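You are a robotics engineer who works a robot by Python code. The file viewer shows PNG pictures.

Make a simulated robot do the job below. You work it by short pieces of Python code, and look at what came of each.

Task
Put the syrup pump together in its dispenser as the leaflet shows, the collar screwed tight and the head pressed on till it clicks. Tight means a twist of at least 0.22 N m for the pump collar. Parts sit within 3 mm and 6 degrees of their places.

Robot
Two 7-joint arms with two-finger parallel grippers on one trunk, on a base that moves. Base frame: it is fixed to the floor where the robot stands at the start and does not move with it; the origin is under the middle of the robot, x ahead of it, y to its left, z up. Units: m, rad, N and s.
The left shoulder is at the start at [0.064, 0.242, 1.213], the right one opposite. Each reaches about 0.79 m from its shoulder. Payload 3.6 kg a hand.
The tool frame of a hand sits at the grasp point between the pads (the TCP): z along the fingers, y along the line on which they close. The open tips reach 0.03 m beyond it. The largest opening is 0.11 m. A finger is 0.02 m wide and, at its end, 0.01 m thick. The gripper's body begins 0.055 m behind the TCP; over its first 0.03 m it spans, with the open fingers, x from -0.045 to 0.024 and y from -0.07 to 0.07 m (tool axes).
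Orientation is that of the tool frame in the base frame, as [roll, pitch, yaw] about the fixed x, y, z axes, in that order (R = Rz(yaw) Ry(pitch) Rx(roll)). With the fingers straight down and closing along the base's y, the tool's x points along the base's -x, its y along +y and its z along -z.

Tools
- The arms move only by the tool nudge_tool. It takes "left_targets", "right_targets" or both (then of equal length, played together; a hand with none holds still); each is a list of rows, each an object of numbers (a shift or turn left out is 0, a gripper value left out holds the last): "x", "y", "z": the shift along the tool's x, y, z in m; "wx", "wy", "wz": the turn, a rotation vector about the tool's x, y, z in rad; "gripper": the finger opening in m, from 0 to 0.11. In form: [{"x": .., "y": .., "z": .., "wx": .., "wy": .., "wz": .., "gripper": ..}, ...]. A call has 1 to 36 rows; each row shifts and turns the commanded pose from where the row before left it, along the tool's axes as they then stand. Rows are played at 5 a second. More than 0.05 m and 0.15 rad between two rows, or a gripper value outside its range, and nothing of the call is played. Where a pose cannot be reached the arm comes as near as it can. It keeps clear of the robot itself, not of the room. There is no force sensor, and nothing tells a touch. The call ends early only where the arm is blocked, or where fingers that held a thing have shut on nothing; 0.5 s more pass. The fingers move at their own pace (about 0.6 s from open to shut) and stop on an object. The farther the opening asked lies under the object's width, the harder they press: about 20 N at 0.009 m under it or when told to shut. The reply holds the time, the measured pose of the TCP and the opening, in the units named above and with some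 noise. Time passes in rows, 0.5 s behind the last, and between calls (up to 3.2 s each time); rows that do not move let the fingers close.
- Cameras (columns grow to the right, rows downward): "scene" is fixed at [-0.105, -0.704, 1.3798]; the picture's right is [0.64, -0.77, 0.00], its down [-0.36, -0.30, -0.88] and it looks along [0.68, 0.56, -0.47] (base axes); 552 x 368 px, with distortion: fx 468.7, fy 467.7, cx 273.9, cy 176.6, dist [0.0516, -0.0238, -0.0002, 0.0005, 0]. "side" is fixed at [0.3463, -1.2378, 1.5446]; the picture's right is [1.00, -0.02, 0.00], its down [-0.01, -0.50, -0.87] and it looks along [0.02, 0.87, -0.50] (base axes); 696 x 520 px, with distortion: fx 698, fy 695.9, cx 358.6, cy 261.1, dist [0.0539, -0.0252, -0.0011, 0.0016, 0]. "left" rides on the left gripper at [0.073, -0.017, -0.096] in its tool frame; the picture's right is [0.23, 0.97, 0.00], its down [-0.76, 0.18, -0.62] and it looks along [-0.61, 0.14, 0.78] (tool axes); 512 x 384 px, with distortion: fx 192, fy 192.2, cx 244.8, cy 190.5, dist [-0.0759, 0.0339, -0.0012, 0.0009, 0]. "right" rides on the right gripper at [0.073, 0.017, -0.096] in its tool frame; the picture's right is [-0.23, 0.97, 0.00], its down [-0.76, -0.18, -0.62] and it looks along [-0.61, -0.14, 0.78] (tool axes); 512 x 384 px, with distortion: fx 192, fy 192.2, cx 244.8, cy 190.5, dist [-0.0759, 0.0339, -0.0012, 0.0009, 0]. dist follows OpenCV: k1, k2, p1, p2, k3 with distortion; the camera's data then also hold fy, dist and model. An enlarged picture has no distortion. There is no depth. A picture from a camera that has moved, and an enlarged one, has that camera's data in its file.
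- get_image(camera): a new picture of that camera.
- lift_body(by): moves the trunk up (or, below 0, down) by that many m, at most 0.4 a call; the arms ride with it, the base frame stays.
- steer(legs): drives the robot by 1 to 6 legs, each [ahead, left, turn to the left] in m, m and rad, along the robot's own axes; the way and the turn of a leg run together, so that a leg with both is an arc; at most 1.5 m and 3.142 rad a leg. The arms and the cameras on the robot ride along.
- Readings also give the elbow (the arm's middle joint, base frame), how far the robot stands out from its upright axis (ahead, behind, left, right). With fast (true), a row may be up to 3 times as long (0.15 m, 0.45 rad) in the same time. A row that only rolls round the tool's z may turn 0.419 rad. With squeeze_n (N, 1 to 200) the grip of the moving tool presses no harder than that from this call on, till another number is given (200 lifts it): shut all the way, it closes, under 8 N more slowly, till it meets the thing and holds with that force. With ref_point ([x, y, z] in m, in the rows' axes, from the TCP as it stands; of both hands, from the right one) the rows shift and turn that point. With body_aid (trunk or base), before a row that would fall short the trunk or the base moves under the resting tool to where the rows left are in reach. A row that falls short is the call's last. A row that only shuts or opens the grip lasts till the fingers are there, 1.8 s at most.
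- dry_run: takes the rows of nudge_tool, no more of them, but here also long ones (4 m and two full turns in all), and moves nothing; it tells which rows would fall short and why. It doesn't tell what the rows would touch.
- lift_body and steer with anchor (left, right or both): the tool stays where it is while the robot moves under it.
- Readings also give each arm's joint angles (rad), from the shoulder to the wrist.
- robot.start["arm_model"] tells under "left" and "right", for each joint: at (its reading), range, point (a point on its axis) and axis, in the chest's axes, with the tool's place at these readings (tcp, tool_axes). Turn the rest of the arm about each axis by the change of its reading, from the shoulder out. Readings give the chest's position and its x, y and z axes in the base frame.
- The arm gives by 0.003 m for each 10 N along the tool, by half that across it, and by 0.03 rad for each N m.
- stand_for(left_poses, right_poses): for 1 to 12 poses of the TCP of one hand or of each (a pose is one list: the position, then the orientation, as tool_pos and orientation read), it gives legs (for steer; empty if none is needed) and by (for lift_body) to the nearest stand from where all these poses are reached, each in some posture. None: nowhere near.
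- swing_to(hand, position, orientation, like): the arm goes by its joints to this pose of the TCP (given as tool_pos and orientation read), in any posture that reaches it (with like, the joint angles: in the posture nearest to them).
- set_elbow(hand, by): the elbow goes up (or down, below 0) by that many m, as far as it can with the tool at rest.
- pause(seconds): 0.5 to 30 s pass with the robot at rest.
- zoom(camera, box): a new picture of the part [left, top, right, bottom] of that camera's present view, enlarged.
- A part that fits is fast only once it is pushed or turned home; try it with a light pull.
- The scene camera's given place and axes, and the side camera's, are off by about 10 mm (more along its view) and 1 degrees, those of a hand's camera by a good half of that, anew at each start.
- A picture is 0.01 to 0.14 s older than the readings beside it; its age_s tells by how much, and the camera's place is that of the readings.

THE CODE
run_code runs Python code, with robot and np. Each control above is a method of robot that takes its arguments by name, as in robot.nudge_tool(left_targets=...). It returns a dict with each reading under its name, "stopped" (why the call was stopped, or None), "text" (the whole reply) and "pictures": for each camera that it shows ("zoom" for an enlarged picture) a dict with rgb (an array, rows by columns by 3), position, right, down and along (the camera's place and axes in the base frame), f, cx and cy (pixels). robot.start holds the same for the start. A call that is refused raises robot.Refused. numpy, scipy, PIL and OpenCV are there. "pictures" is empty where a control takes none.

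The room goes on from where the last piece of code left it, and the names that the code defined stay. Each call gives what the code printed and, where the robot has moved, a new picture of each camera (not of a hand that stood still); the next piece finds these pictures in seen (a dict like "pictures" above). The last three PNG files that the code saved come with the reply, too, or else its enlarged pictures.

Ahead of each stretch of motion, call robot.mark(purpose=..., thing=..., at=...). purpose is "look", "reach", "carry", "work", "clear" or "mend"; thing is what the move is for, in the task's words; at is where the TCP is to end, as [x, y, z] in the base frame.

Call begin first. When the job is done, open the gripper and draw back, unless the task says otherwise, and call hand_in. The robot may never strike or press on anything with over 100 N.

Request:
begin()

```text
The code runs in /workdir/runs/start0.
time: 0.0
left_tool_pos: [0.3472, -0.0404, 1.1347]
left_orientation: [3.14, -0.001, 3.141]
left_grip_width: 0.1102
left_joint angles: [2.19, 0.115, -1.682, 1.827, -1.614, 1.689, -2.009]
left_elbow: [0.3435, 0.25, 1.3593]
right_tool_pos: [0.3206, -0.472, 1.2183]
right_orientation: [3.139, 0.0, -3.141]
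right_grip_width: 0.1101
right_joint angles: [0.394, 2.402, -0.291, 1.908, 2.861, -1.677, 0.532]
right_elbow: [0.0322, -0.4558, 1.4368]
trunk travel left (down, up): [-0.328, 0.435]
robot x, y, heading: [-0.0018, 0.0026, 0.001]
stands out: [0.42, 0.27, 0.309, 0.542]
chest position: [0.045, -0.0006, 1.2144]
chest axes: [[0.9923, 0.0, -0.1236], [0.0, 1.0, 0.0002], [0.1236, -0.0002, 0.9923]]
at 0 s; pictures: scene, right, left, side
```

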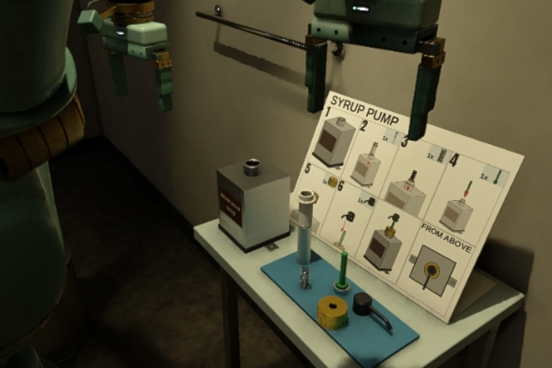

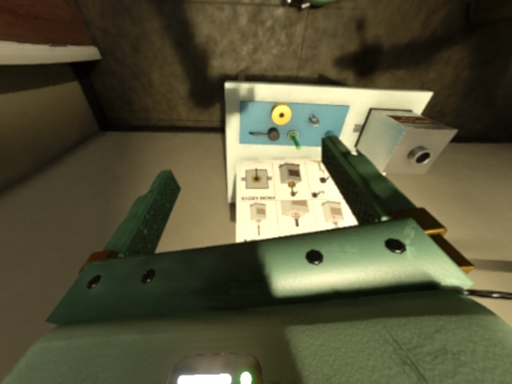

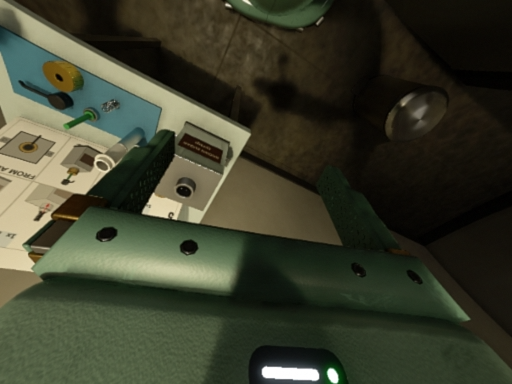

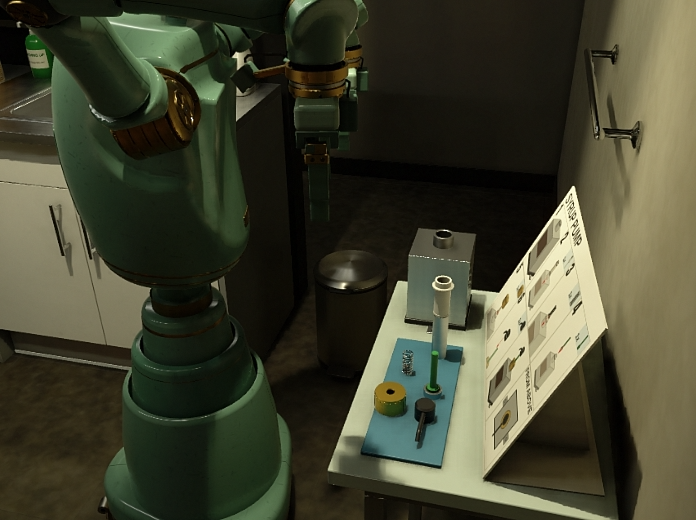

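```python
print(robot.start.keys())
print(robot.start['text'])
print(robot.start['arm_model'])
for k,v in robot.start['pictures'].items():
    print(k,{a:b for a,b in v.items() if a!='rgb'})
from PIL import Image
z=robot.zoom(camera='scene',box=[280,80,530,330]);print(z['text']);print(z['pictures']['zoom']['rgb'].shape)
z2=robot.zoom(camera='scene',box=[300,100,430,230])
z3=robot.zoom(camera='scene',box=[280,160,410,290])
```

```text
dict_keys(['stopped', 'text', 'time', 'left_tool_pos', 'left_orientation', 'left_grip_width', 'left_joint angles', 'left_elbow', 'right_tool_pos', 'right_orientation', 'right_grip_width', 'right_joint angles', 'right_elbow', 'trunk travel left (down, up)', 'robot x, y, heading', 'stands out', 'chest position', 'chest axes', 'pictures', 'arm_model'])
time: 0.0
left_tool_pos: [0.3472, -0.0404, 1.1347]
left_orientation: [3.14, -0.001, 3.141]
left_grip_width: 0.1102
left_joint angles: [2.19, 0.115, -1.682, 1.827, -1.614, 1.689, -2.009]
left_elbow: [0.3435, 0.25, 1.3593]
right_tool_pos: [0.3206, -0.472, 1.2183]
right_orientation: [3.139, 0.0, -3.141]
right_grip_width: 0.1101
right_joint angles: [0.394, 2.402, -0.291, 1.908, 2.861, -1.677, 0.532]
right_elbow: [0.0322, -0.4558, 1.4368]
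trunk travel left (down, up): [-0.328, 0.435]
robot x, y, heading: [-0.0018, 0.0026, 0.001]
stands out: [0.42, 0.27, 0.309, 0.542]
chest position: [0.045, -0.0006, 1.2144]
chest axes: [[0.9923, 0.0, -0.1236], [0.0, 1.0, 0.0002], [0.1236, -0.0002, 0.9923]]
{'left': {'at': [2.19074, 0.11467, -1.68215, 1.82684, -1.61373, 1.68878, -2.00905], 'range': [[-1.15192, 2.96706], [-0.40143, 2.56563], [-2.56563, 2.56563], [0.03491, 2.51327], [-2.86234, 2.86234], [-2.86234, 2.86234], [-3.00197, 3.00197]], 'point': [[0.0195, 0.1739, 0.0002], [0.0195, 0.242, 0.0002], [0.0952, 0.2527, 0.0542], [0.2763, 0.2489, 0.1796], [0.2954, 0.1542, 0.1801], [0.2851, -0.0386, 0.1469], [0.2919, -0.0386, 0.0923]], 'axis': [[0.0, -1.0, 0.0002], [-0.5813, 0.0002, 0.8137], [-0.8084, -0.1145, -0.5774], [0.5673, 0.1102, -0.8161], [0.0528, 0.9841, 0.1695], [0.7162, 0.3677, 0.5931], [-0.1236, 0.0002, 0.9923]], 'slides': [False, False, False, False, False, False, False], 'tcp': [0.3085, -0.0386, -0.0416], 'tool_axes': [[-0.9923, -0.0001, -0.1236], [-0.0001, 1.0, -0.0002], [0.1236, -0.0002, -0.9923]]}, 'right': {'at': [0.39392, 2.4014, -0.29077, 1.90834, 2.8599, -1.67744, 0.53285], 'range': [[-1.15192, 2.96706], [-0.40143, 2.56563], [-2.56563, 2.56563], [0.03491, 2.51327], [-2.86234, 2.86234], [-2.86234, 2.86234], [-3.00197, 3.00197]], 'point': [[0.0195, -0.1734, 0.0003], [0.0195, -0.2415, 0.0003], [-0.0071, -0.3046, 0.0641], [-0.0411, -0.458, 0.2185], [0.0524, -0.4764, 0.2348], [0.248, -0.4718, 0.2256], [0.2548, -0.4718, 0.171]], 'axis': [[0.0, -1.0, 0.0002], [-0.9232, -0.0001, -0.3842], [-0.2837, -0.6743, 0.6818], [0.0164, 0.7075, 0.7065], [0.9986, 0.0236, -0.0469], [0.4978, -0.7467, -0.4412], [0.124, -0.0009, -0.9923]], 'slides': [False, False, False, False, False, False, False], 'tcp': [0.2715, -0.472, 0.0371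], 'tool_axes': [[-0.9923, 0.0008, -0.124], [0.0009, 1.0, -0.0008], [0.124, -0.0009, -0.9923]]}}
scene {'position': array([-0.105 , -0.704 ,  1.3798]), 'right': array([ 0.6364, -0.7714,  0.    ]), 'down': array([-0.36  , -0.297 , -0.8844]), 'along': array([ 0.6822,  0.5628, -0.4667]), 'f': 468.7, 'cx': 273.9, 'cy': 176.6, 'fy': 467.7, 'dist': array([ 0.0516, -0.0238, -0.0002,  0.0005,  0.    ]), 'model': 'radial', 'age_s': 0.079}
right {'position': array([ 0.2472, -0.4568,  1.3129]), 'right': array([ 2.285e-01,  9.736e-01, -7.000e-04]), 'down': array([ 0.7614, -0.1783,  0.6233]), 'along': array([ 0.6067, -0.143 , -0.782 ]), 'f': 192.0, 'cx': 244.8, 'cy': 190.5, 'fy': 192.2, 'dist': array([-0.0759,  0.0339, -0.0012,  0.0009,  0.    ]), 'model': 'radial', 'age_s': 0.041}
left {'position': array([ 0.2731, -0.0552,  1.2327]), 'right': array([-0.2281,  0.9736,  0.0011]), 'down': array([0.7625, 0.1779, 0.622 ]), 'along': array([ 0.6054,  0.1428, -0.783 ]), 'f': 192.0, 'cx': 244.8, 'cy': 190.5, 'fy': 192.2, 'dist': array([-0.0759,  0.0339, -0.0012,  0.0009,  0.    ]), 'model': 'radial', 'age_s': 0.015}
side {'position': array([ 0.3463, -1.2378,  1.5446]), 'right': array([ 0.9997, -0.0242,  0.    ]), 'down': array([-0.0121, -0.4992, -0.8664]), 'along': array([ 0.0209,  0.8662, -0.4993]), 'f': 698.0, 'cx': 358.6, 'cy': 261.1, 'fy': 695.9, 'dist': array([ 0.0539, -0.0252, -0.0011,  0.0016,  0.    ]), 'model': 'radial', 'age_s': 0.094}
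1.49 times; it has an f, cx and cy of its own
(372, 552, 3)
at 0 s; pictures: 002_zoom.png, 003_zoom.png, 004_zoom.png
```

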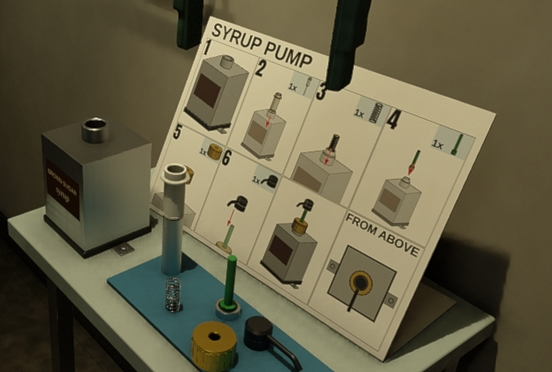

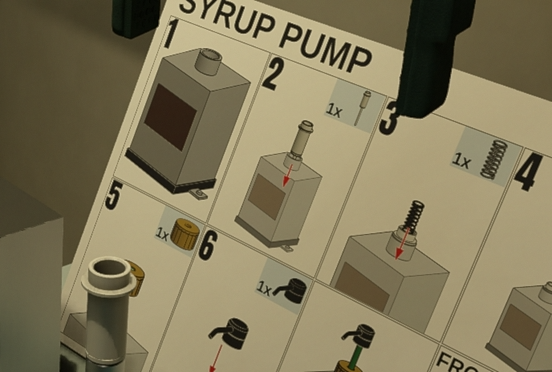

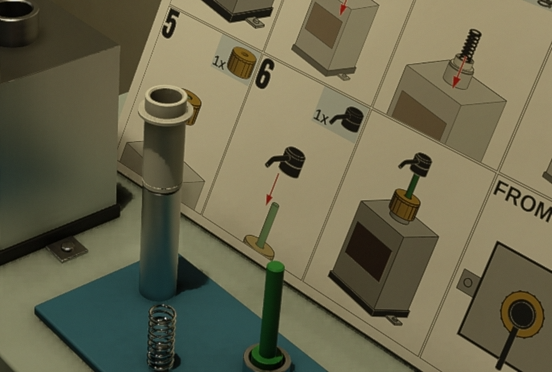

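```python
z=robot.zoom(camera='scene',box=[410,145,525,245])
z2=robot.zoom(camera='scene',box=[350,205,490,310])
z3=robot.zoom(camera='scene',box=[285,235,405,345])
```

```text
at 0 s; pictures: 005_zoom.png, 006_zoom.png, 007_zoom.png
```

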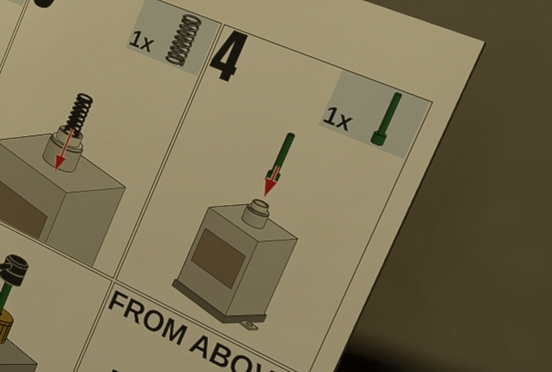

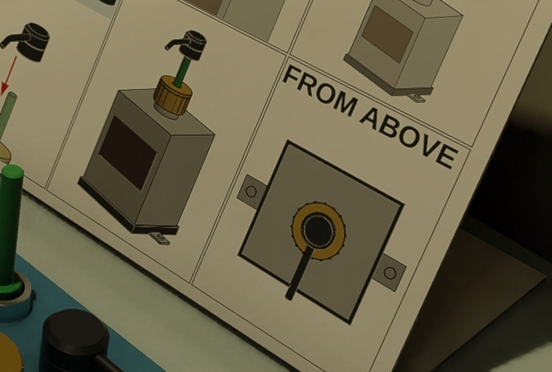

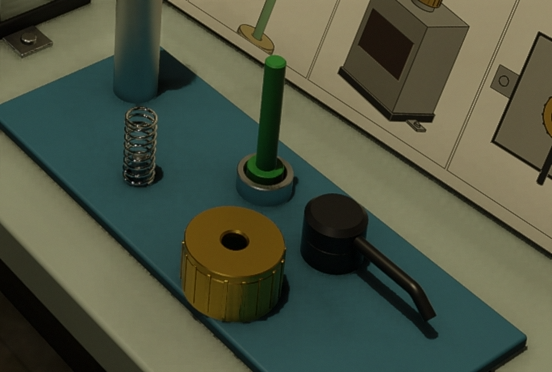

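```python
z=robot.zoom(camera='side',box=[350,335,480,450])
z2=robot.zoom(camera='side',box=[380,215,500,360])
z3=robot.zoom(camera='left',box=[0,40,160,180])
```

```text
at 0 s; pictures: 008_zoom.png, 009_zoom.png, 010_zoom.png
```

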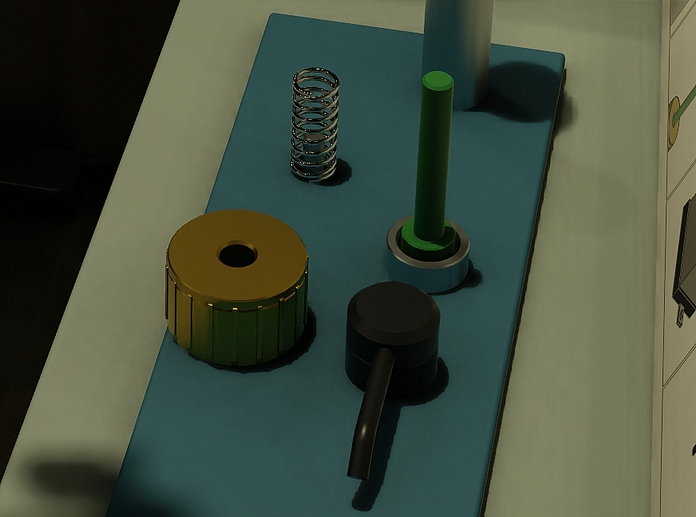

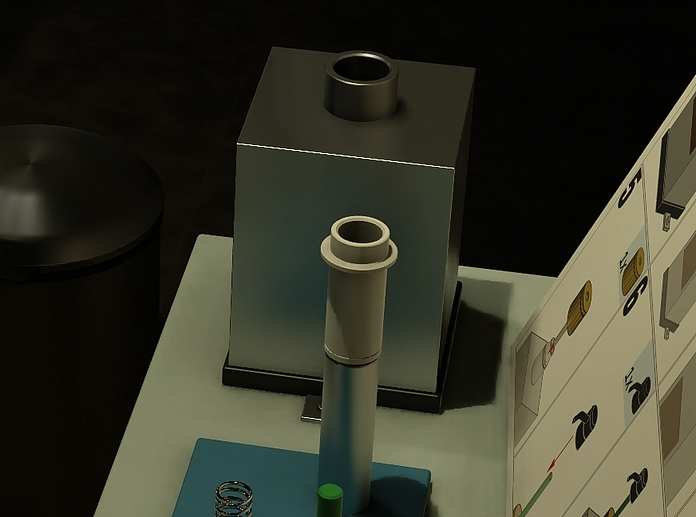

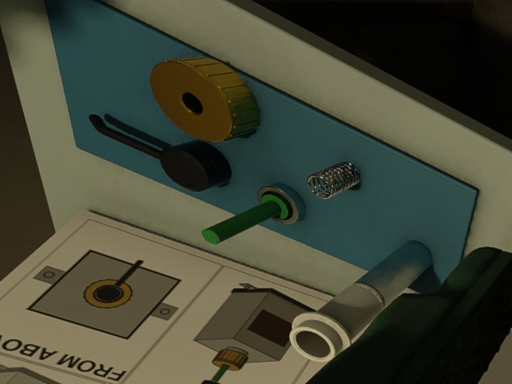

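```python
z=robot.zoom(camera='scene',box=[335,115,410,195]);print(z['text'],{a:b for a,b in z['pictures']['zoom'].items() if a!='rgb'})
z2=robot.zoom(camera='side',box=[470,260,560,350]);print(z2['text'])
z3=robot.zoom(camera='right',box=[230,90,360,190]);print(z3['text'])
```

```text
4.65 times; it has an f, cx and cy of its own {'position': array([-0.105 , -0.704 ,  1.3798]), 'right': array([ 0.6364, -0.7714,  0.    ]), 'down': array([-0.36  , -0.297 , -0.8844]), 'along': array([ 0.6822,  0.5628, -0.4667]), 'f': 2181.5, 'cx': -181.2, 'cy': 286.7, 'age_s': 0.079}
5.74 times; it has an f, cx and cy of its own
3.72 times; it has an f, cx and cy of its own
at 0 s; pictures: 011_zoom.png, 012_zoom.png, 013_zoom.png
```

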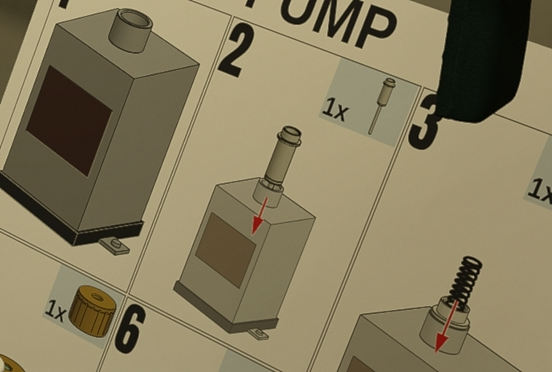

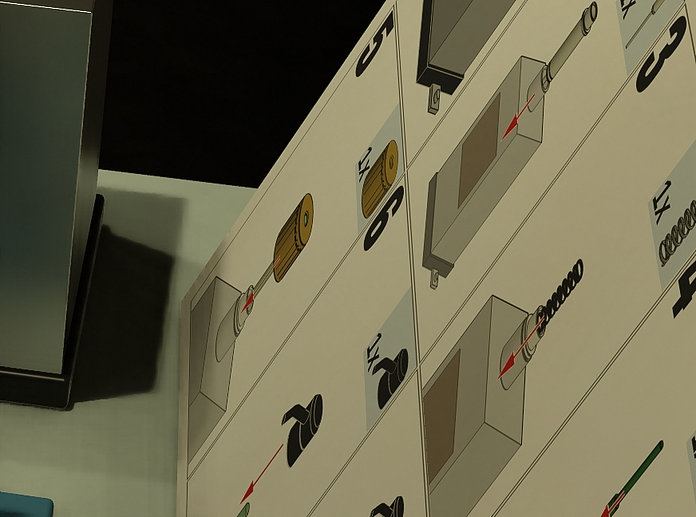

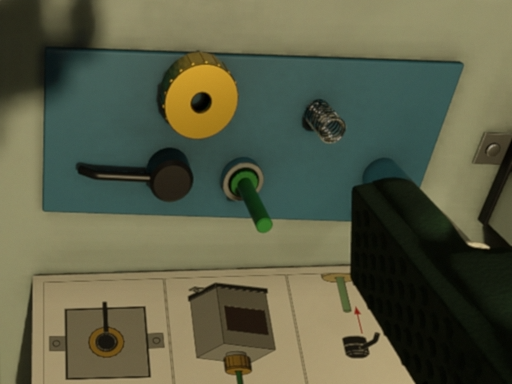

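```python
import cv2, scipy
from scipy.spatial.transform import Rotation as Rot
from scipy.optimize import least_squares
from PIL import Image, ImageDraw
np.set_printoptions(precision=4,suppress=True,linewidth=150)
Z={}
def zm(name,cam,box):
    p=robot.zoom(camera=cam,box=[int(round(b)) for b in box])['pictures']['zoom']; p['cam']=cam; Z[name]=p; return p
def ray(p,u,v):
    if 'dist' in p:
        K=np.array([[p['f'],0,p['cx']],[0,p['fy'],p['cy']],[0,0,1]])
        x,y=cv2.undistortPoints(np.array([[[u,v]]],float),K,np.array(p['dist'])).ravel()
    else:
        x=(u-p['cx'])/p['f'];y=(v-p['cy'])/p['f']
    d=x*np.array(p['right'])+y*np.array(p['down'])+np.array(p['along']); return np.array(p['position']),d/np.linalg.norm(d)
def proj(p,X):
    X=np.atleast_2d(X)-p['position']
    c=np.stack([X@p['right'],X@p['down'],X@p['along']],1)
    if 'dist' in p:
        K=np.array([[p['f'],0,p['cx']],[0,p['fy'],p['cy']],[0,0,1]])
        return cv2.projectPoints(c,np.zeros(3),np.zeros(3),K,np.array(p['dist']))[0].reshape(-1,2)
    return np.stack([p['cx']+p['f']*c[:,0]/c[:,2],p['cy']+p['f']*c[:,1]/c[:,2]],1)
def tri(obs):
    A=np.zeros((3,3));b=np.zeros(3);rs=[]
    for p,u,v in obs:
        o,d=ray(p,u,v);M=np.eye(3)-np.outer(d,d);A+=M;b+=M@o;rs.append((o,M))
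    X=np.linalg.solve(A,b)
    return X,[round(float(np.linalg.norm(M@(X-o))),4) for o,M in rs]
a=zm('a','scene',[285,235,405,345]);b=zm('b','side',[350,335,480,450]);c=zm('c','left',[0,40,160,180]);d=zm('d','right',[230,90,360,190])
print('collar',tri([(a,235,240),(b,237,254),(c,191,103),(d,201,102)]))
print('piston',tri([(a,275,62),(b,438,79),(c,210,236),(d,264,225)]))
print('head',tri([(a,335,213),(b,393,308),(c,184,170),(d,172,181)]))
print('spring',tri([(a,141,115),(b,316,80),(c,319,186),(d,332,129)]))
S=robot.start['pictures']
print('neck',tri([(S['scene'],252,163),(S['side'],443,233),(S['left'],185,188),(S['right'],423,157)]))
print('barrel',tri([(S['scene'],307,195),(S['side'],442,280),(S['left'],103,164)]))
print('mat',tri([(a,1,103),(b,272,13),(c,478,189),(d,462,62)]))
```

```text
collar (array([ 0.413 , -0.3988,  0.8204]), [0.0045, 0.005, 0.0088, 0.0025])
piston (array([ 0.4838, -0.3732,  0.8748]), [0.0047, 0.005, 0.0086, 0.0023])
head (array([ 0.4649, -0.4249,  0.8168]), [0.0048, 0.0055, 0.009, 0.0026])
spring (array([ 0.4473, -0.316 ,  0.8324]), [0.0051, 0.0045, 0.0089, 0.003])
neck (array([ 0.5252, -0.1187,  0.9516]), [0.0082, 0.0044, 0.012, 0.003])
barrel (array([ 0.5056, -0.2701,  0.9441]), [0.0076, 0.0043, 0.0087])
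mat (array([ 0.44  , -0.2167,  0.7907]), [0.0109, 0.0039, 0.0125, 0.0035])
at 0 s; pictures: 015_zoom.png, 016_zoom.png, 017_zoom.png
```

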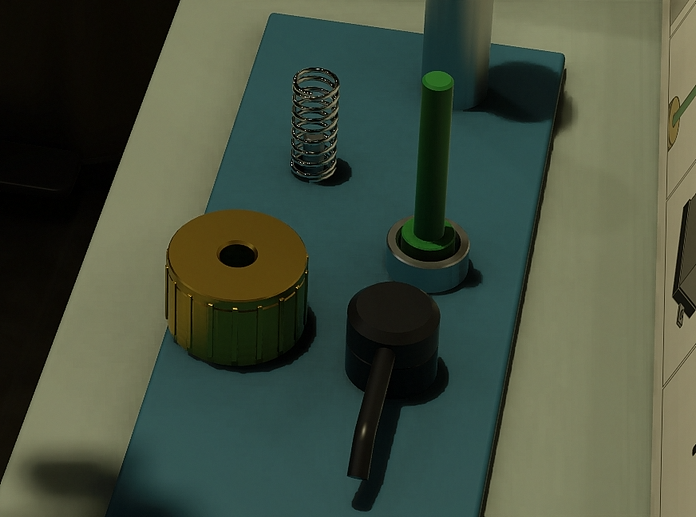

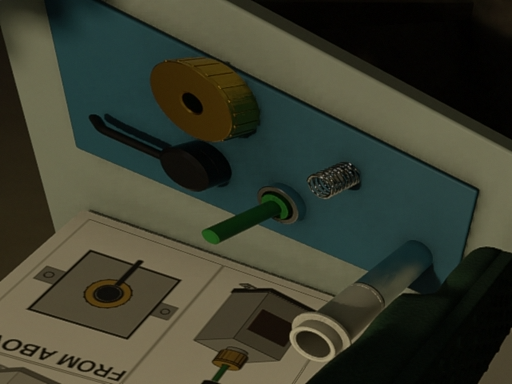

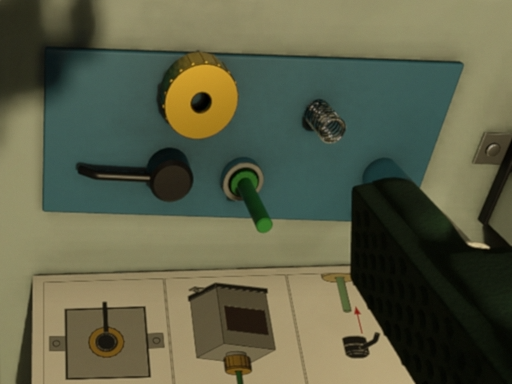

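```python
for i in range(3):
    r=robot.get_image(camera='right');print(r['text'],list(r.keys()));p=r['pictures']['right'];print(p['position'],p['along'])
zm('f_scene','scene',[290,50,440,150]);zm('f_side','side',[270,150,370,235]);zm('fl_scene','scene',[100,50,190,120]);
```

```text
taken ['stopped', 'text', 'taken', 'pictures']
[ 0.2472 -0.4568  1.3129] [ 0.6067 -0.143  -0.782 ]
taken ['stopped', 'text', 'taken', 'pictures']
[ 0.2472 -0.4568  1.3129] [ 0.6067 -0.143  -0.782 ]
taken ['stopped', 'text', 'taken', 'pictures']
[ 0.2472 -0.4568  1.3129] [ 0.6067 -0.143  -0.782 ]
at 0 s; pictures: 021_zoom.png, 022_zoom.png, 023_zoom.png
```

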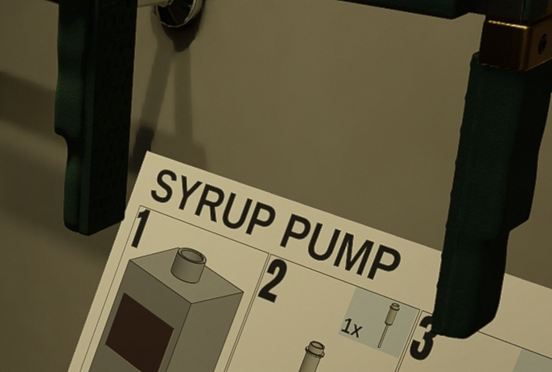

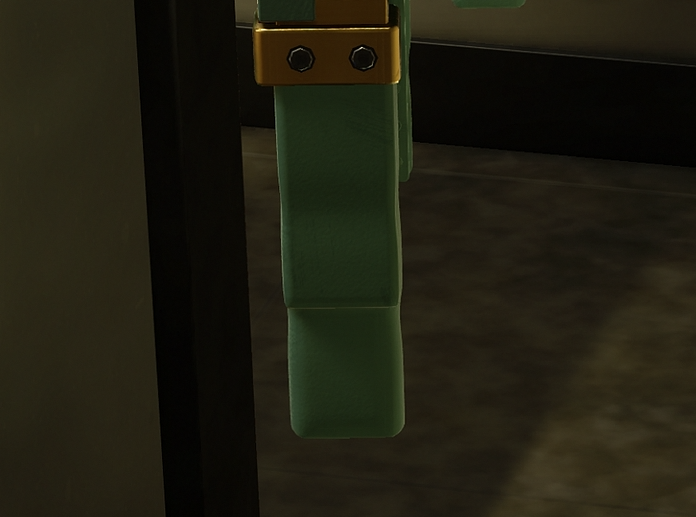

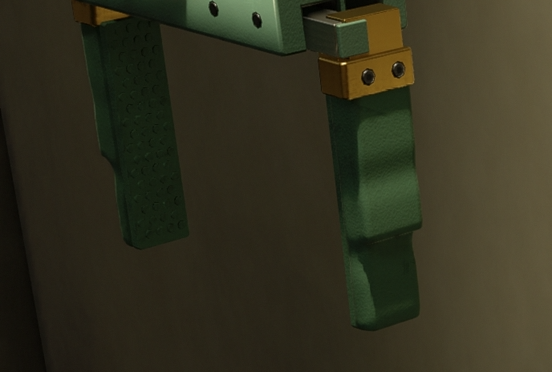

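```python
zm('f_r1','right',[110,155,210,235]);zm('f_r2','right',[300,120,400,200]);zm('n_r','right',[350,95,470,185]);
```

```text
at 0 s; pictures: 024_zoom.png, 025_zoom.png, 026_zoom.png
```

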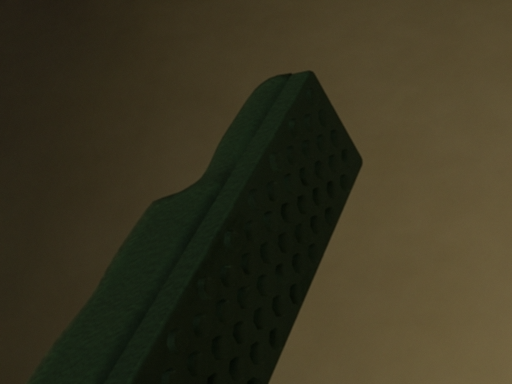

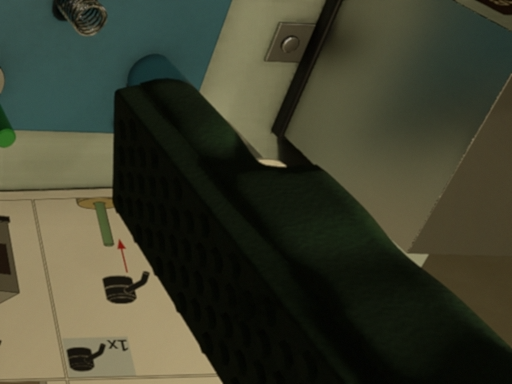

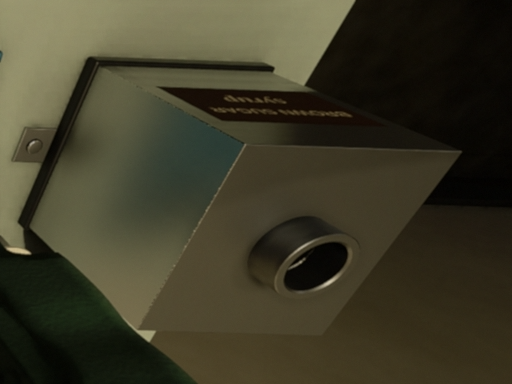

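```python
zm('n_sc','scene',[205,145,325,225]);zm('n_si','side',[385,215,501,302]);zm('n_l','left',[135,115,255,225]);
```

```text
at 0 s; pictures: 027_zoom.png, 028_zoom.png, 029_zoom.png
```

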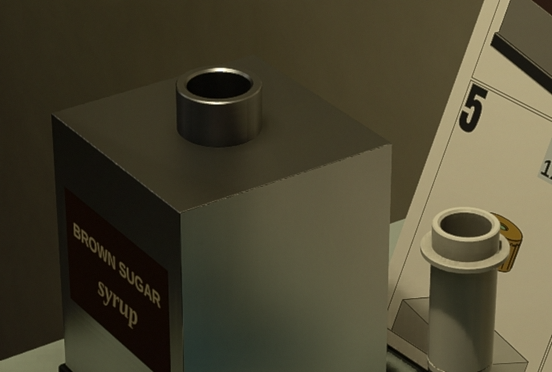

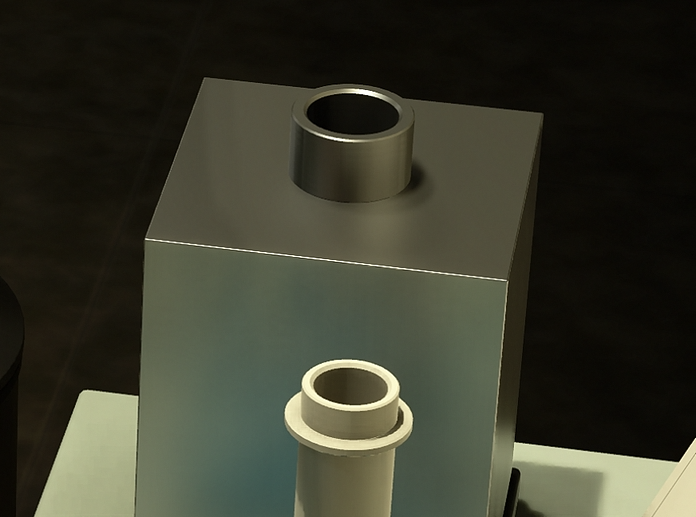

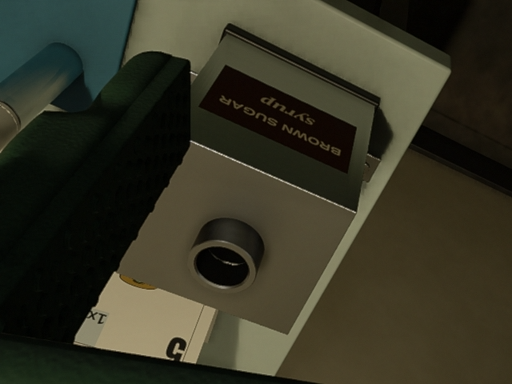

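```python
zm('m_sc','scene',[340,290,460,368]);zm('m_si','side',[320,400,500,500]);zm('f_l2','left',[290,150,390,225]);
```

```text
at 0 s; pictures: 030_zoom.png, 031_zoom.png, 032_zoom.png
```

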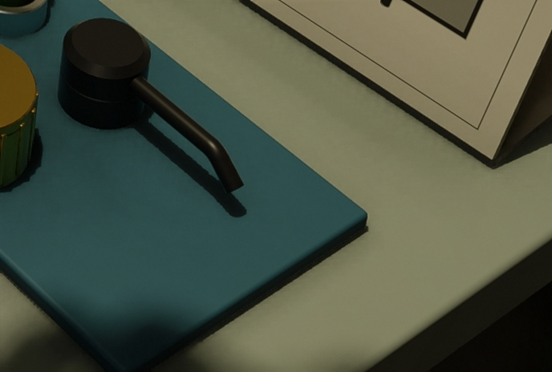

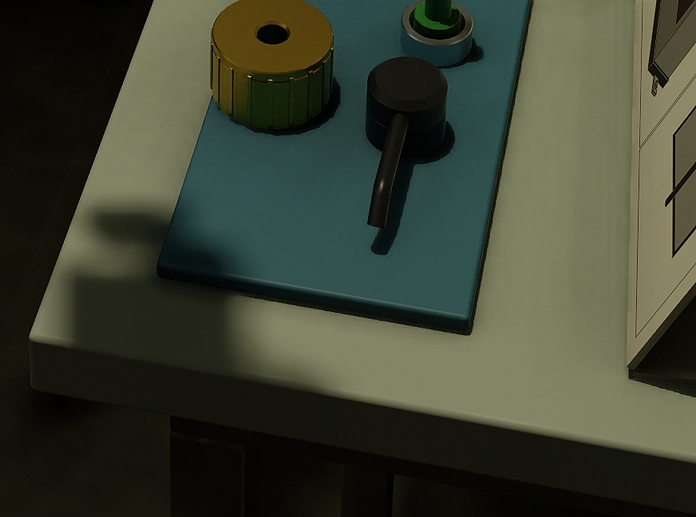

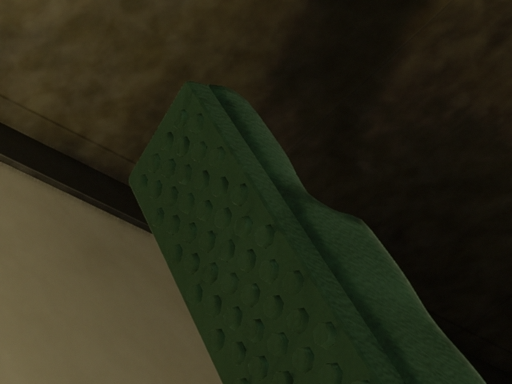

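```python
zm('b_si','side',[520,175,640,345]);zm('b_sc','scene',[450,130,552,200]);zm('t_r','right',[210,70,310,170]);
```

```text
at 0 s; pictures: 033_zoom.png, 034_zoom.png, 035_zoom.png
```

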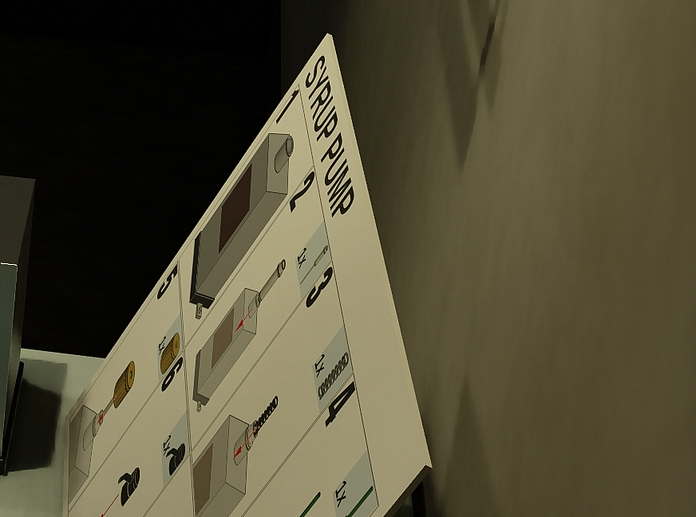

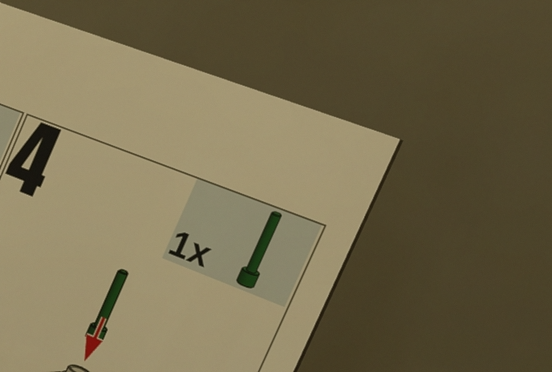

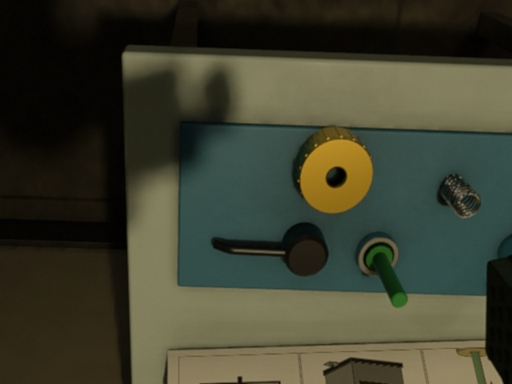

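```python
def pose_of(r,h): return np.array(r[h+'_tool_pos']),Rot.from_euler('xyz',r[h+'_orientation']).as_matrix()
def corr(p,dl):
    q=dict(p);R=np.stack([p['right'],p['down'],p['along']],1)
    U,_,Vt=np.linalg.svd(R);R=U@Vt
    q['position']=np.array(p['position'])+R@dl[:3];R2=R@Rot.from_rotvec(dl[3:]).as_matrix()
    q['right'],q['down'],q['along']=R2.T;return q
OBS={'A':[('n_sc',51,115),('n_si',204,78),('n_l',357,211),('n_r',461,151)],
'B':[('n_sc',180,212),('n_si',145,239),('n_r',245,145)],
'C':[('n_sc',392,144),('n_si',507,280),('n_r',139,329)],
'D':[('n_si',543,113),('n_l',288,334),('n_r',323,334)],
'neck':[('n_sc',219,84),('n_si',353,112),('n_l',222,265),('n_r',317,264)],
'barrel':[('n_sc',466,224),('n_si',351,385),('c',316,342)],
'collar':[('a',235,240),('b',237,254),('c',191,103),('d',201,102)],
'piston':[('a',275,62),('b',438,79),('c',210,236),('d',264,225)],
'head':[('a',335,213),('b',393,308),('c',184,170),('d',172,181)],
'spring':[('a',141,115),('b',316,80),('c',319,186),('d',332,129)],
'btl':[('f_scene',147,151),('b_si',328,34)],'btr':[('b_sc',400,139),('b_si',427,464)],
'bbr':[('m_sc',492,160),('m_si',628,366),('t_r',168,350),('c',90,211)],
'm1':[('m_sc',367,213),('m_si',469,322),('d',43,210),('c',77,146)],
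'm2':[('m_si',157,266),('d',45,47)],'m3':[('b',272,13),('c',478,189),('d',462,62)]}
PR=pose_of(robot.start,'right');PL=pose_of(robot.start,'left')
FO=[(PR,'f_r1',1,-.055,312,70),(PR,'f_r1',-1,-.055,363,161),(PR,'f_r2',1,.055,115,91),(PR,'f_r2',-1,.055,113,203),
(PL,'f_l2',1,.055,189,81),(PL,'f_l2',-1,.055,129,181),(PL,'n_l',1,-.055,190,60),(PL,'n_l',-1,-.055,191,143),
(PR,'f_scene',1,.055,88,236),(PR,'f_scene',-1,.055,124,220),(PR,'f_scene',1,-.055,434,333),
(PL,'fl_scene',1,.055,138,250),(PL,'fl_scene',-1,.055,189,236),(PL,'fl_scene',1,-.055,350,325),(PR,'f_side',0,-.063,347,438)]
cams=['scene','side','left','right'];names=list(OBS)
def unpack(x):
    D={c:x[6*i:6*i+6] for i,c in enumerate(cams)};P={n:x[26+3*i:29+3*i] for i,n in enumerate(names)};return D,x[24],x[25],P
def res(x,v=False):
    D,fa,fz,P=unpack(x);r=[]
    for c in cams:
        s=1 if c in('scene','side') else .55
        r+=list(D[c][:3]/(np.array([.007,.007,.012])*s))+list(D[c][3:]/(.012*s))
    for n in names:
        for z,u,w in OBS[n]:
            e=proj(corr(Z[z],D[Z[z]['cam']]),P[n])[0]-[u,w];r+=list(e/1.2)
            if v:print(n,z,e.round(1))
    for (t,R),z,s,y,u,w in FO:
        e=proj(corr(Z[z],D[Z[z]['cam']]),t+R@[s*fa,y,fz])[0]-[u,w];r+=list(e/3)
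        if v:print('F',z,e.round(1))
    r+=[(fa-.0095)/.001,(fz-.03)/.001]
    r+=[(P[k][2]-P['A'][2])/.0002 for k in 'BCD']+[(P[k][2]-P['m1'][2])/.0004 for k in('m2','m3')]+[(P['btl'][2]-P['btr'][2])/.0003]
    return np.array(r)
x0=np.r_[np.zeros(24),.0095,.03,np.concatenate([tri([(Z[z],u,v) for z,u,v in OBS[n]])[0] for n in names])]
s=least_squares(res,x0,x_scale=.01,loss='soft_l1');res(s.x,True);D,fa,fz,P=unpack(s.x)
cov=np.linalg.inv(s.jac.T@s.jac);sd=np.sqrt(np.diag(cov))
print(D,fa,fz)
for i,n in enumerate(names):print(n,P[n],sd[26+3*i:29+3*i])
```

```text
A n_sc [ 0.7 -1.7]
A n_si [ 0.1 -0.2]
A n_l [-0.4 -0.2]
A n_r [ 0.2 -1.2]
B n_sc [-0.   0.5]
B n_si [1.  0.4]
B n_r [ 0.3 -1.7]
C n_sc [-0.9 -1.2]
C n_si [0.2 0.1]
C n_r [-1.6 -0.4]
D n_si [-0.2 -0.6]
D n_l [ 0.7 -0.2]
D n_r [-1.3  0.1]
neck n_sc [-0.5  0.1]
neck n_si [-0.7  0.6]
neck n_l [0. 1.]
neck n_r [-0.   1.6]
barrel n_sc [-1.5  0.4]
barrel n_si [0.2 0.2]
barrel c [-1.1  1.9]
collar a [-0.1  0.2]
collar b [ 0.6 -0.3]
collar c [ 0.1 -0.7]
collar d [-0.3 -0.2]
piston a [ 0.8 -1. ]
piston b [-0.5  0.4]
piston c [ 0.3 -0. ]
piston d [ 0.3 -0.2]
head a [ 0.4 -0.2]
head b [-0. -0.]
head c [ 0.2 -0.4]
head d [ 0.1 -0.2]
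spring a [0.3 0.8]
spring b [ 0.1 -0.3]
spring c [-0.1 -0.5]
spring d [0.8 0.6]
btl f_scene [ 0.7 -0.2]
btl b_si [-0.4 -1.2]
btr b_sc [-0.3  0.1]
btr b_si [0.2 0.6]
bbr m_sc [-1.  -0.4]
bbr m_si [0.6 0.9]
bbr t_r [0.6 0.2]
bbr c [-1.6 -1. ]
m1 m_sc [1.  1.8]
m1 m_si [-0.7 -2.2]
m1 d [-0.5  0.5]
m1 c [3.  1.2]
m2 m_si [-0.1 -0.1]
m2 d [-0.1  0.2]
m3 b [-0.6  0.5]
m3 c [-0.8  0.5]
m3 d [1.8 0.8]
F f_r1 [-0.2  0.1]
F f_r1 [-0.3 -0.2]
F f_r2 [ 0.3 -0.5]
F f_r2 [0.  0.8]
F f_l2 [-1.2 -0.3]
F f_l2 [ 0.9 -2.4]
F n_l [1. 0.]
F n_l [-0.1  2.1]
F f_scene [ 2.3 -1.2]
F f_scene [ 2.4 -1.6]
F f_scene [-2.7 -0.4]
F fl_scene [1.8 0.8]
F fl_scene [-0.3  1.1]
F fl_scene [-0.4  3.1]
F f_side [ 0.1 -1.3]
{'scene': array([ 0.0023,  0.0014,  0.0158, -0.0057, -0.0058, -0.0094]), 'side': array([ 0.0054,  0.0004, -0.0022, -0.0032, -0.0057,  0.0057]), 'left': array([-0.0059,  0.0005,  0.0084, -0.0073, -0.0133, -0.0077]), 'right': array([ 0.0024, -0.0005,  0.0039,  0.0006, -0.0007, -0.0027])} 0.009434974218604775 0.029781481383019
A [ 0.4874 -0.0576  0.9296] [0.0014 0.0009 0.0017]
B [ 0.4598 -0.162   0.9297] [0.0013 0.0008 0.0017]
C [ 0.5641 -0.1899  0.9296] [0.0016 0.001  0.0017]
D [ 0.5922 -0.0853  0.9296] [0.0017 0.001  0.0017]
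neck [ 0.5257 -0.1238  0.9513] [0.0014 0.0008 0.0016]
barrel [ 0.5069 -0.2716  0.9448] [0.0013 0.0009 0.0016]
collar [ 0.4139 -0.4007  0.8216] [0.0014 0.0008 0.0021]
piston [ 0.484  -0.3745  0.8755] [0.0014 0.0008 0.0019]
head [ 0.4654 -0.4263  0.8182] [0.0016 0.0009 0.0021]
spring [ 0.4477 -0.3187  0.8332] [0.0015 0.0008 0.002 ]
btl [ 0.7321 -0.1626  1.0594] [0.0022 0.0017 0.0018]
btr [ 0.6538 -0.5707  1.0595] [0.0018 0.0014 0.0018]
bbr [ 0.5344 -0.5478  0.7878] [0.0019 0.0013 0.0024]
m1 [ 0.4788 -0.526   0.7904] [0.0018 0.0012 0.0022]
m2 [ 0.3648 -0.4957  0.7904] [0.0015 0.0011 0.0023]
m3 [ 0.4391 -0.2195  0.7904] [0.0016 0.0011 0.0022]
at 0 s; pictures: none, as the robot has not moved
```

```python
from scipy.ndimage import map_coordinates, gaussian_filter
def C(p): return corr(p,D[p['cam']])
def look(name,cam,X,half=None):
    p=robot.get_image(camera=cam)['pictures'][cam];p['cam']=cam
    u,v=proj(C(p),np.array(X,float))[0];H,W=p['rgb'].shape[:2]
    k=6 if half is None else half
    w,h=W/k/2,H/k/2
    u=min(max(u,w),W-w);v=min(max(v,h),H-h)
    return zm(name,cam,[u-w,v-h,u+w,v+h])
def circ(c,r,n=72,R=None):
    t=np.linspace(0,2*np.pi,n,endpoint=False);L=np.stack([r*np.cos(t),r*np.sin(t),0*t],1)
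    return np.array(c)+(L if R is None else L@R.T)
def show(fn,items,gam=.7,sc=1.5):
    ims=[]
    for p,pts in items:
        im=(255*(p['rgb']/255.)**gam).astype(np.uint8);im=cv2.resize(im,None,fx=sc,fy=sc,interpolation=cv2.INTER_CUBIC)
        for X in pts:
            for u,v in proj(C(p),X):
                if abs(u)<5000 and abs(v)<5000: cv2.circle(im,(int(((u+.5)*sc-.5)*16),int(((v+.5)*sc-.5)*16)),12,(255,0,0),-1,cv2.LINE_AA,4)
        ims.append(im)
    H=max(i.shape[0] for i in ims)
    Image.fromarray(np.hstack([np.pad(i,((0,H-i.shape[0]),(0,0),(0,0))) for i in ims])).save(fn)
bx,by,bz=P['barrel']
mod=[circ([bx,by,bz],.013,36),circ([bx,by,bz],.0102,36),circ([bx,by,bz-.010],.0172,36),circ([bx,by,bz-.013],.0172,36),circ([bx,by,bz-.068],.013,36),circ([bx,by,.7904],.0135,36)]
show('o1.png',[(look('x1','side',[bx,by,.89]),mod)],sc=2)
show('o2.png',[(look('x2','scene',[bx,by,.90]),mod)],sc=2)
nx,ny,nz=P['neck']
mod=[circ([nx,ny,nz],.0182,36),circ([nx,ny,nz],.014,36),circ([nx,ny,.9296],.0182,36)]
show('o3.png',[(look('x3','side',P['neck']),mod),(look('x4','left',P['neck']),mod)])
```

```text
at 0 s; pictures: o1.png, o2.png, o3.png
```

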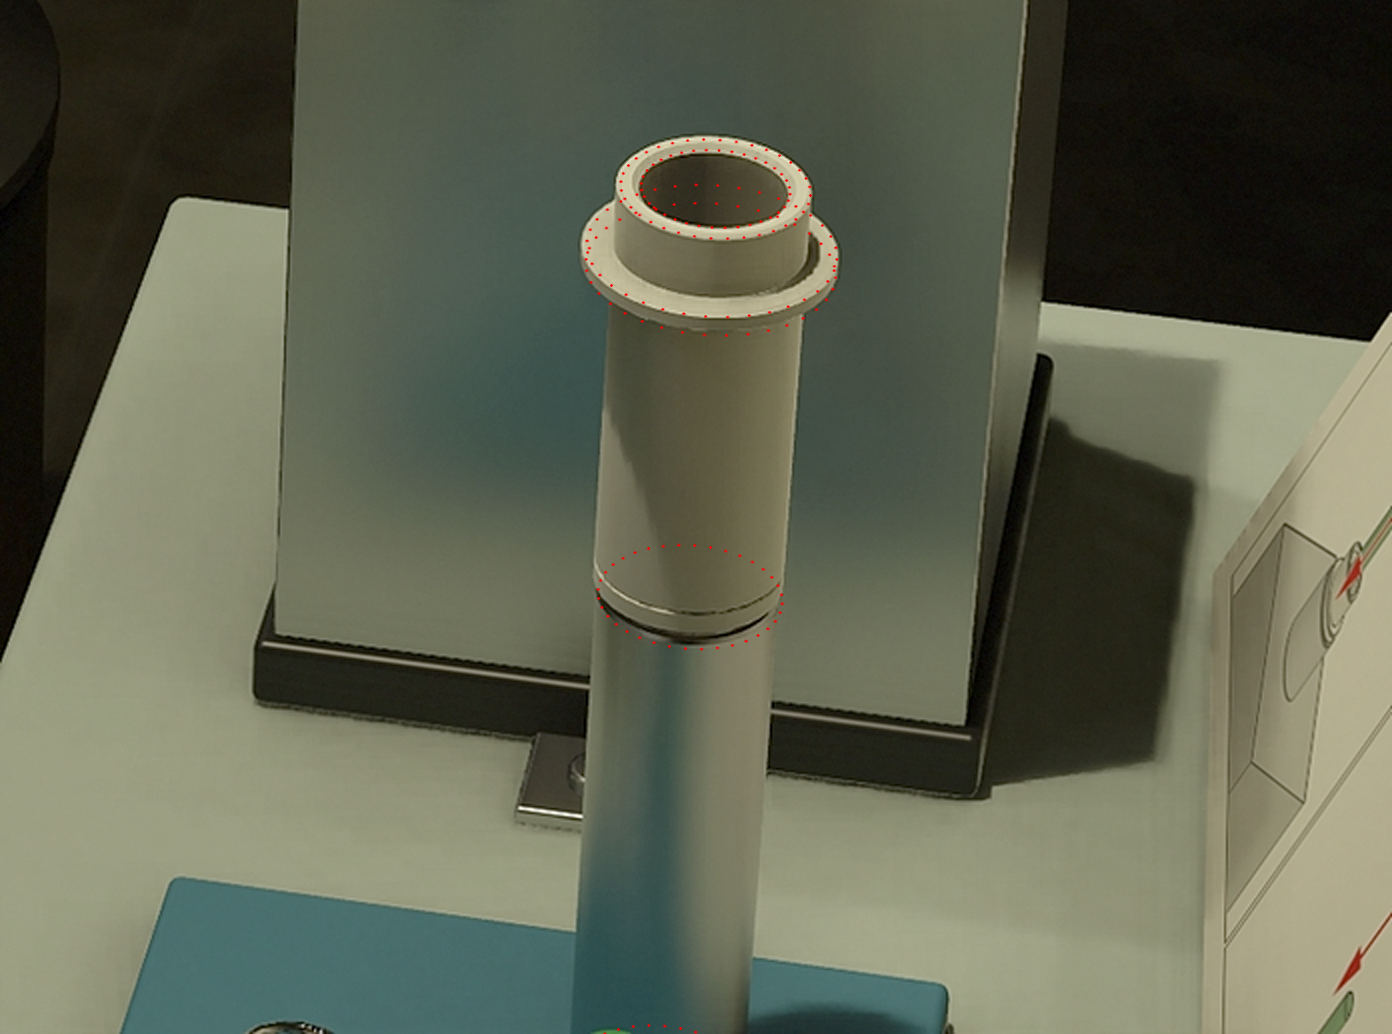

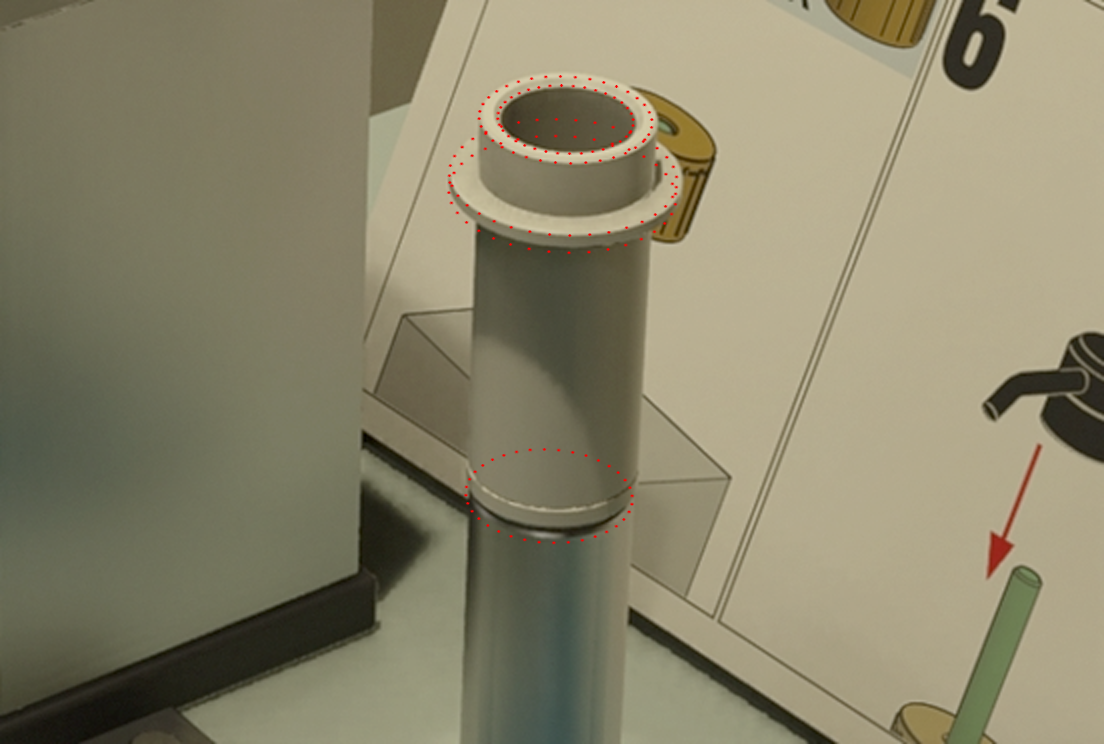

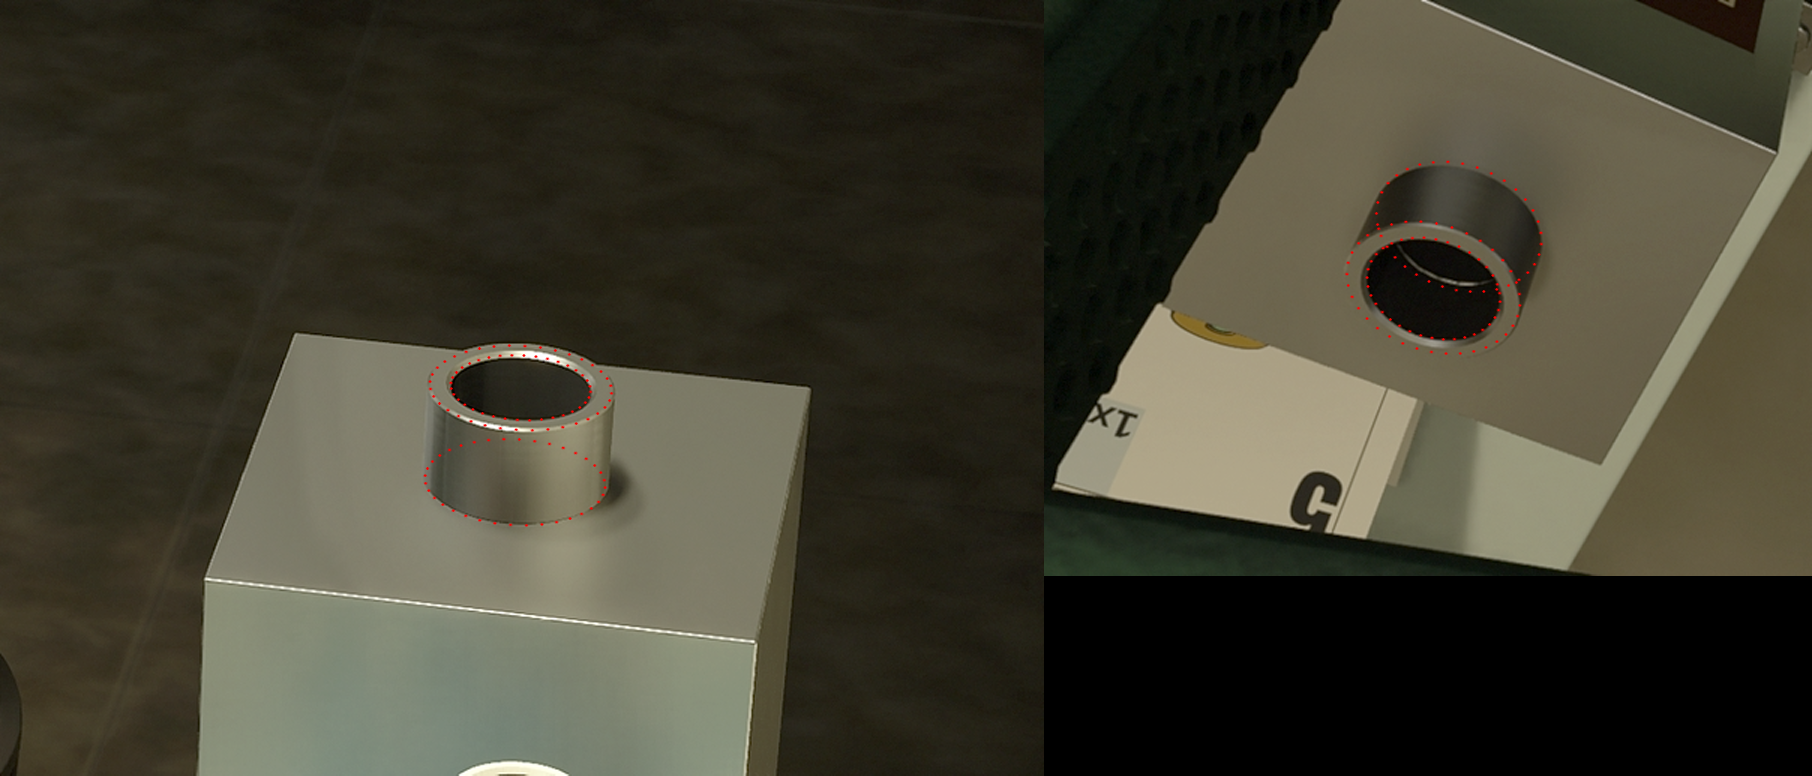

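```python
def stack(c,L,n=36,R=None):
    ax=np.array([0,0,1.]) if R is None else R[:,2]
    return [circ(np.array(c)+ax*dz,r,n,R) for dz,r in L]
mod=stack(P['spring'],[(0,.0085),(-.0425,.0085)],16)+stack(P['piston'],[(0,.005),(-.07,.0093),(-.085,.0145),(-.074,.0145)],24)+stack(P['collar'],[(0,.0235),(0,.006),(-.031,.0235)])+stack(P['head'],[(0,.012),(-.003,.015),(-.0278,.015)])
show('o1.png',[(look('x1','side',[.45,-.39,.83]),mod)],sc=2,gam=.55)
show('o2.png',[(look('x2','scene',[.44,-.42,.81]),mod)],sc=2,gam=.55)
show('o3.png',[(look('x3','scene',[.465,-.35,.83]),mod)],sc=2,gam=.55)
```

```text
at 0 s; pictures: o1.png, o2.png, o3.png
```

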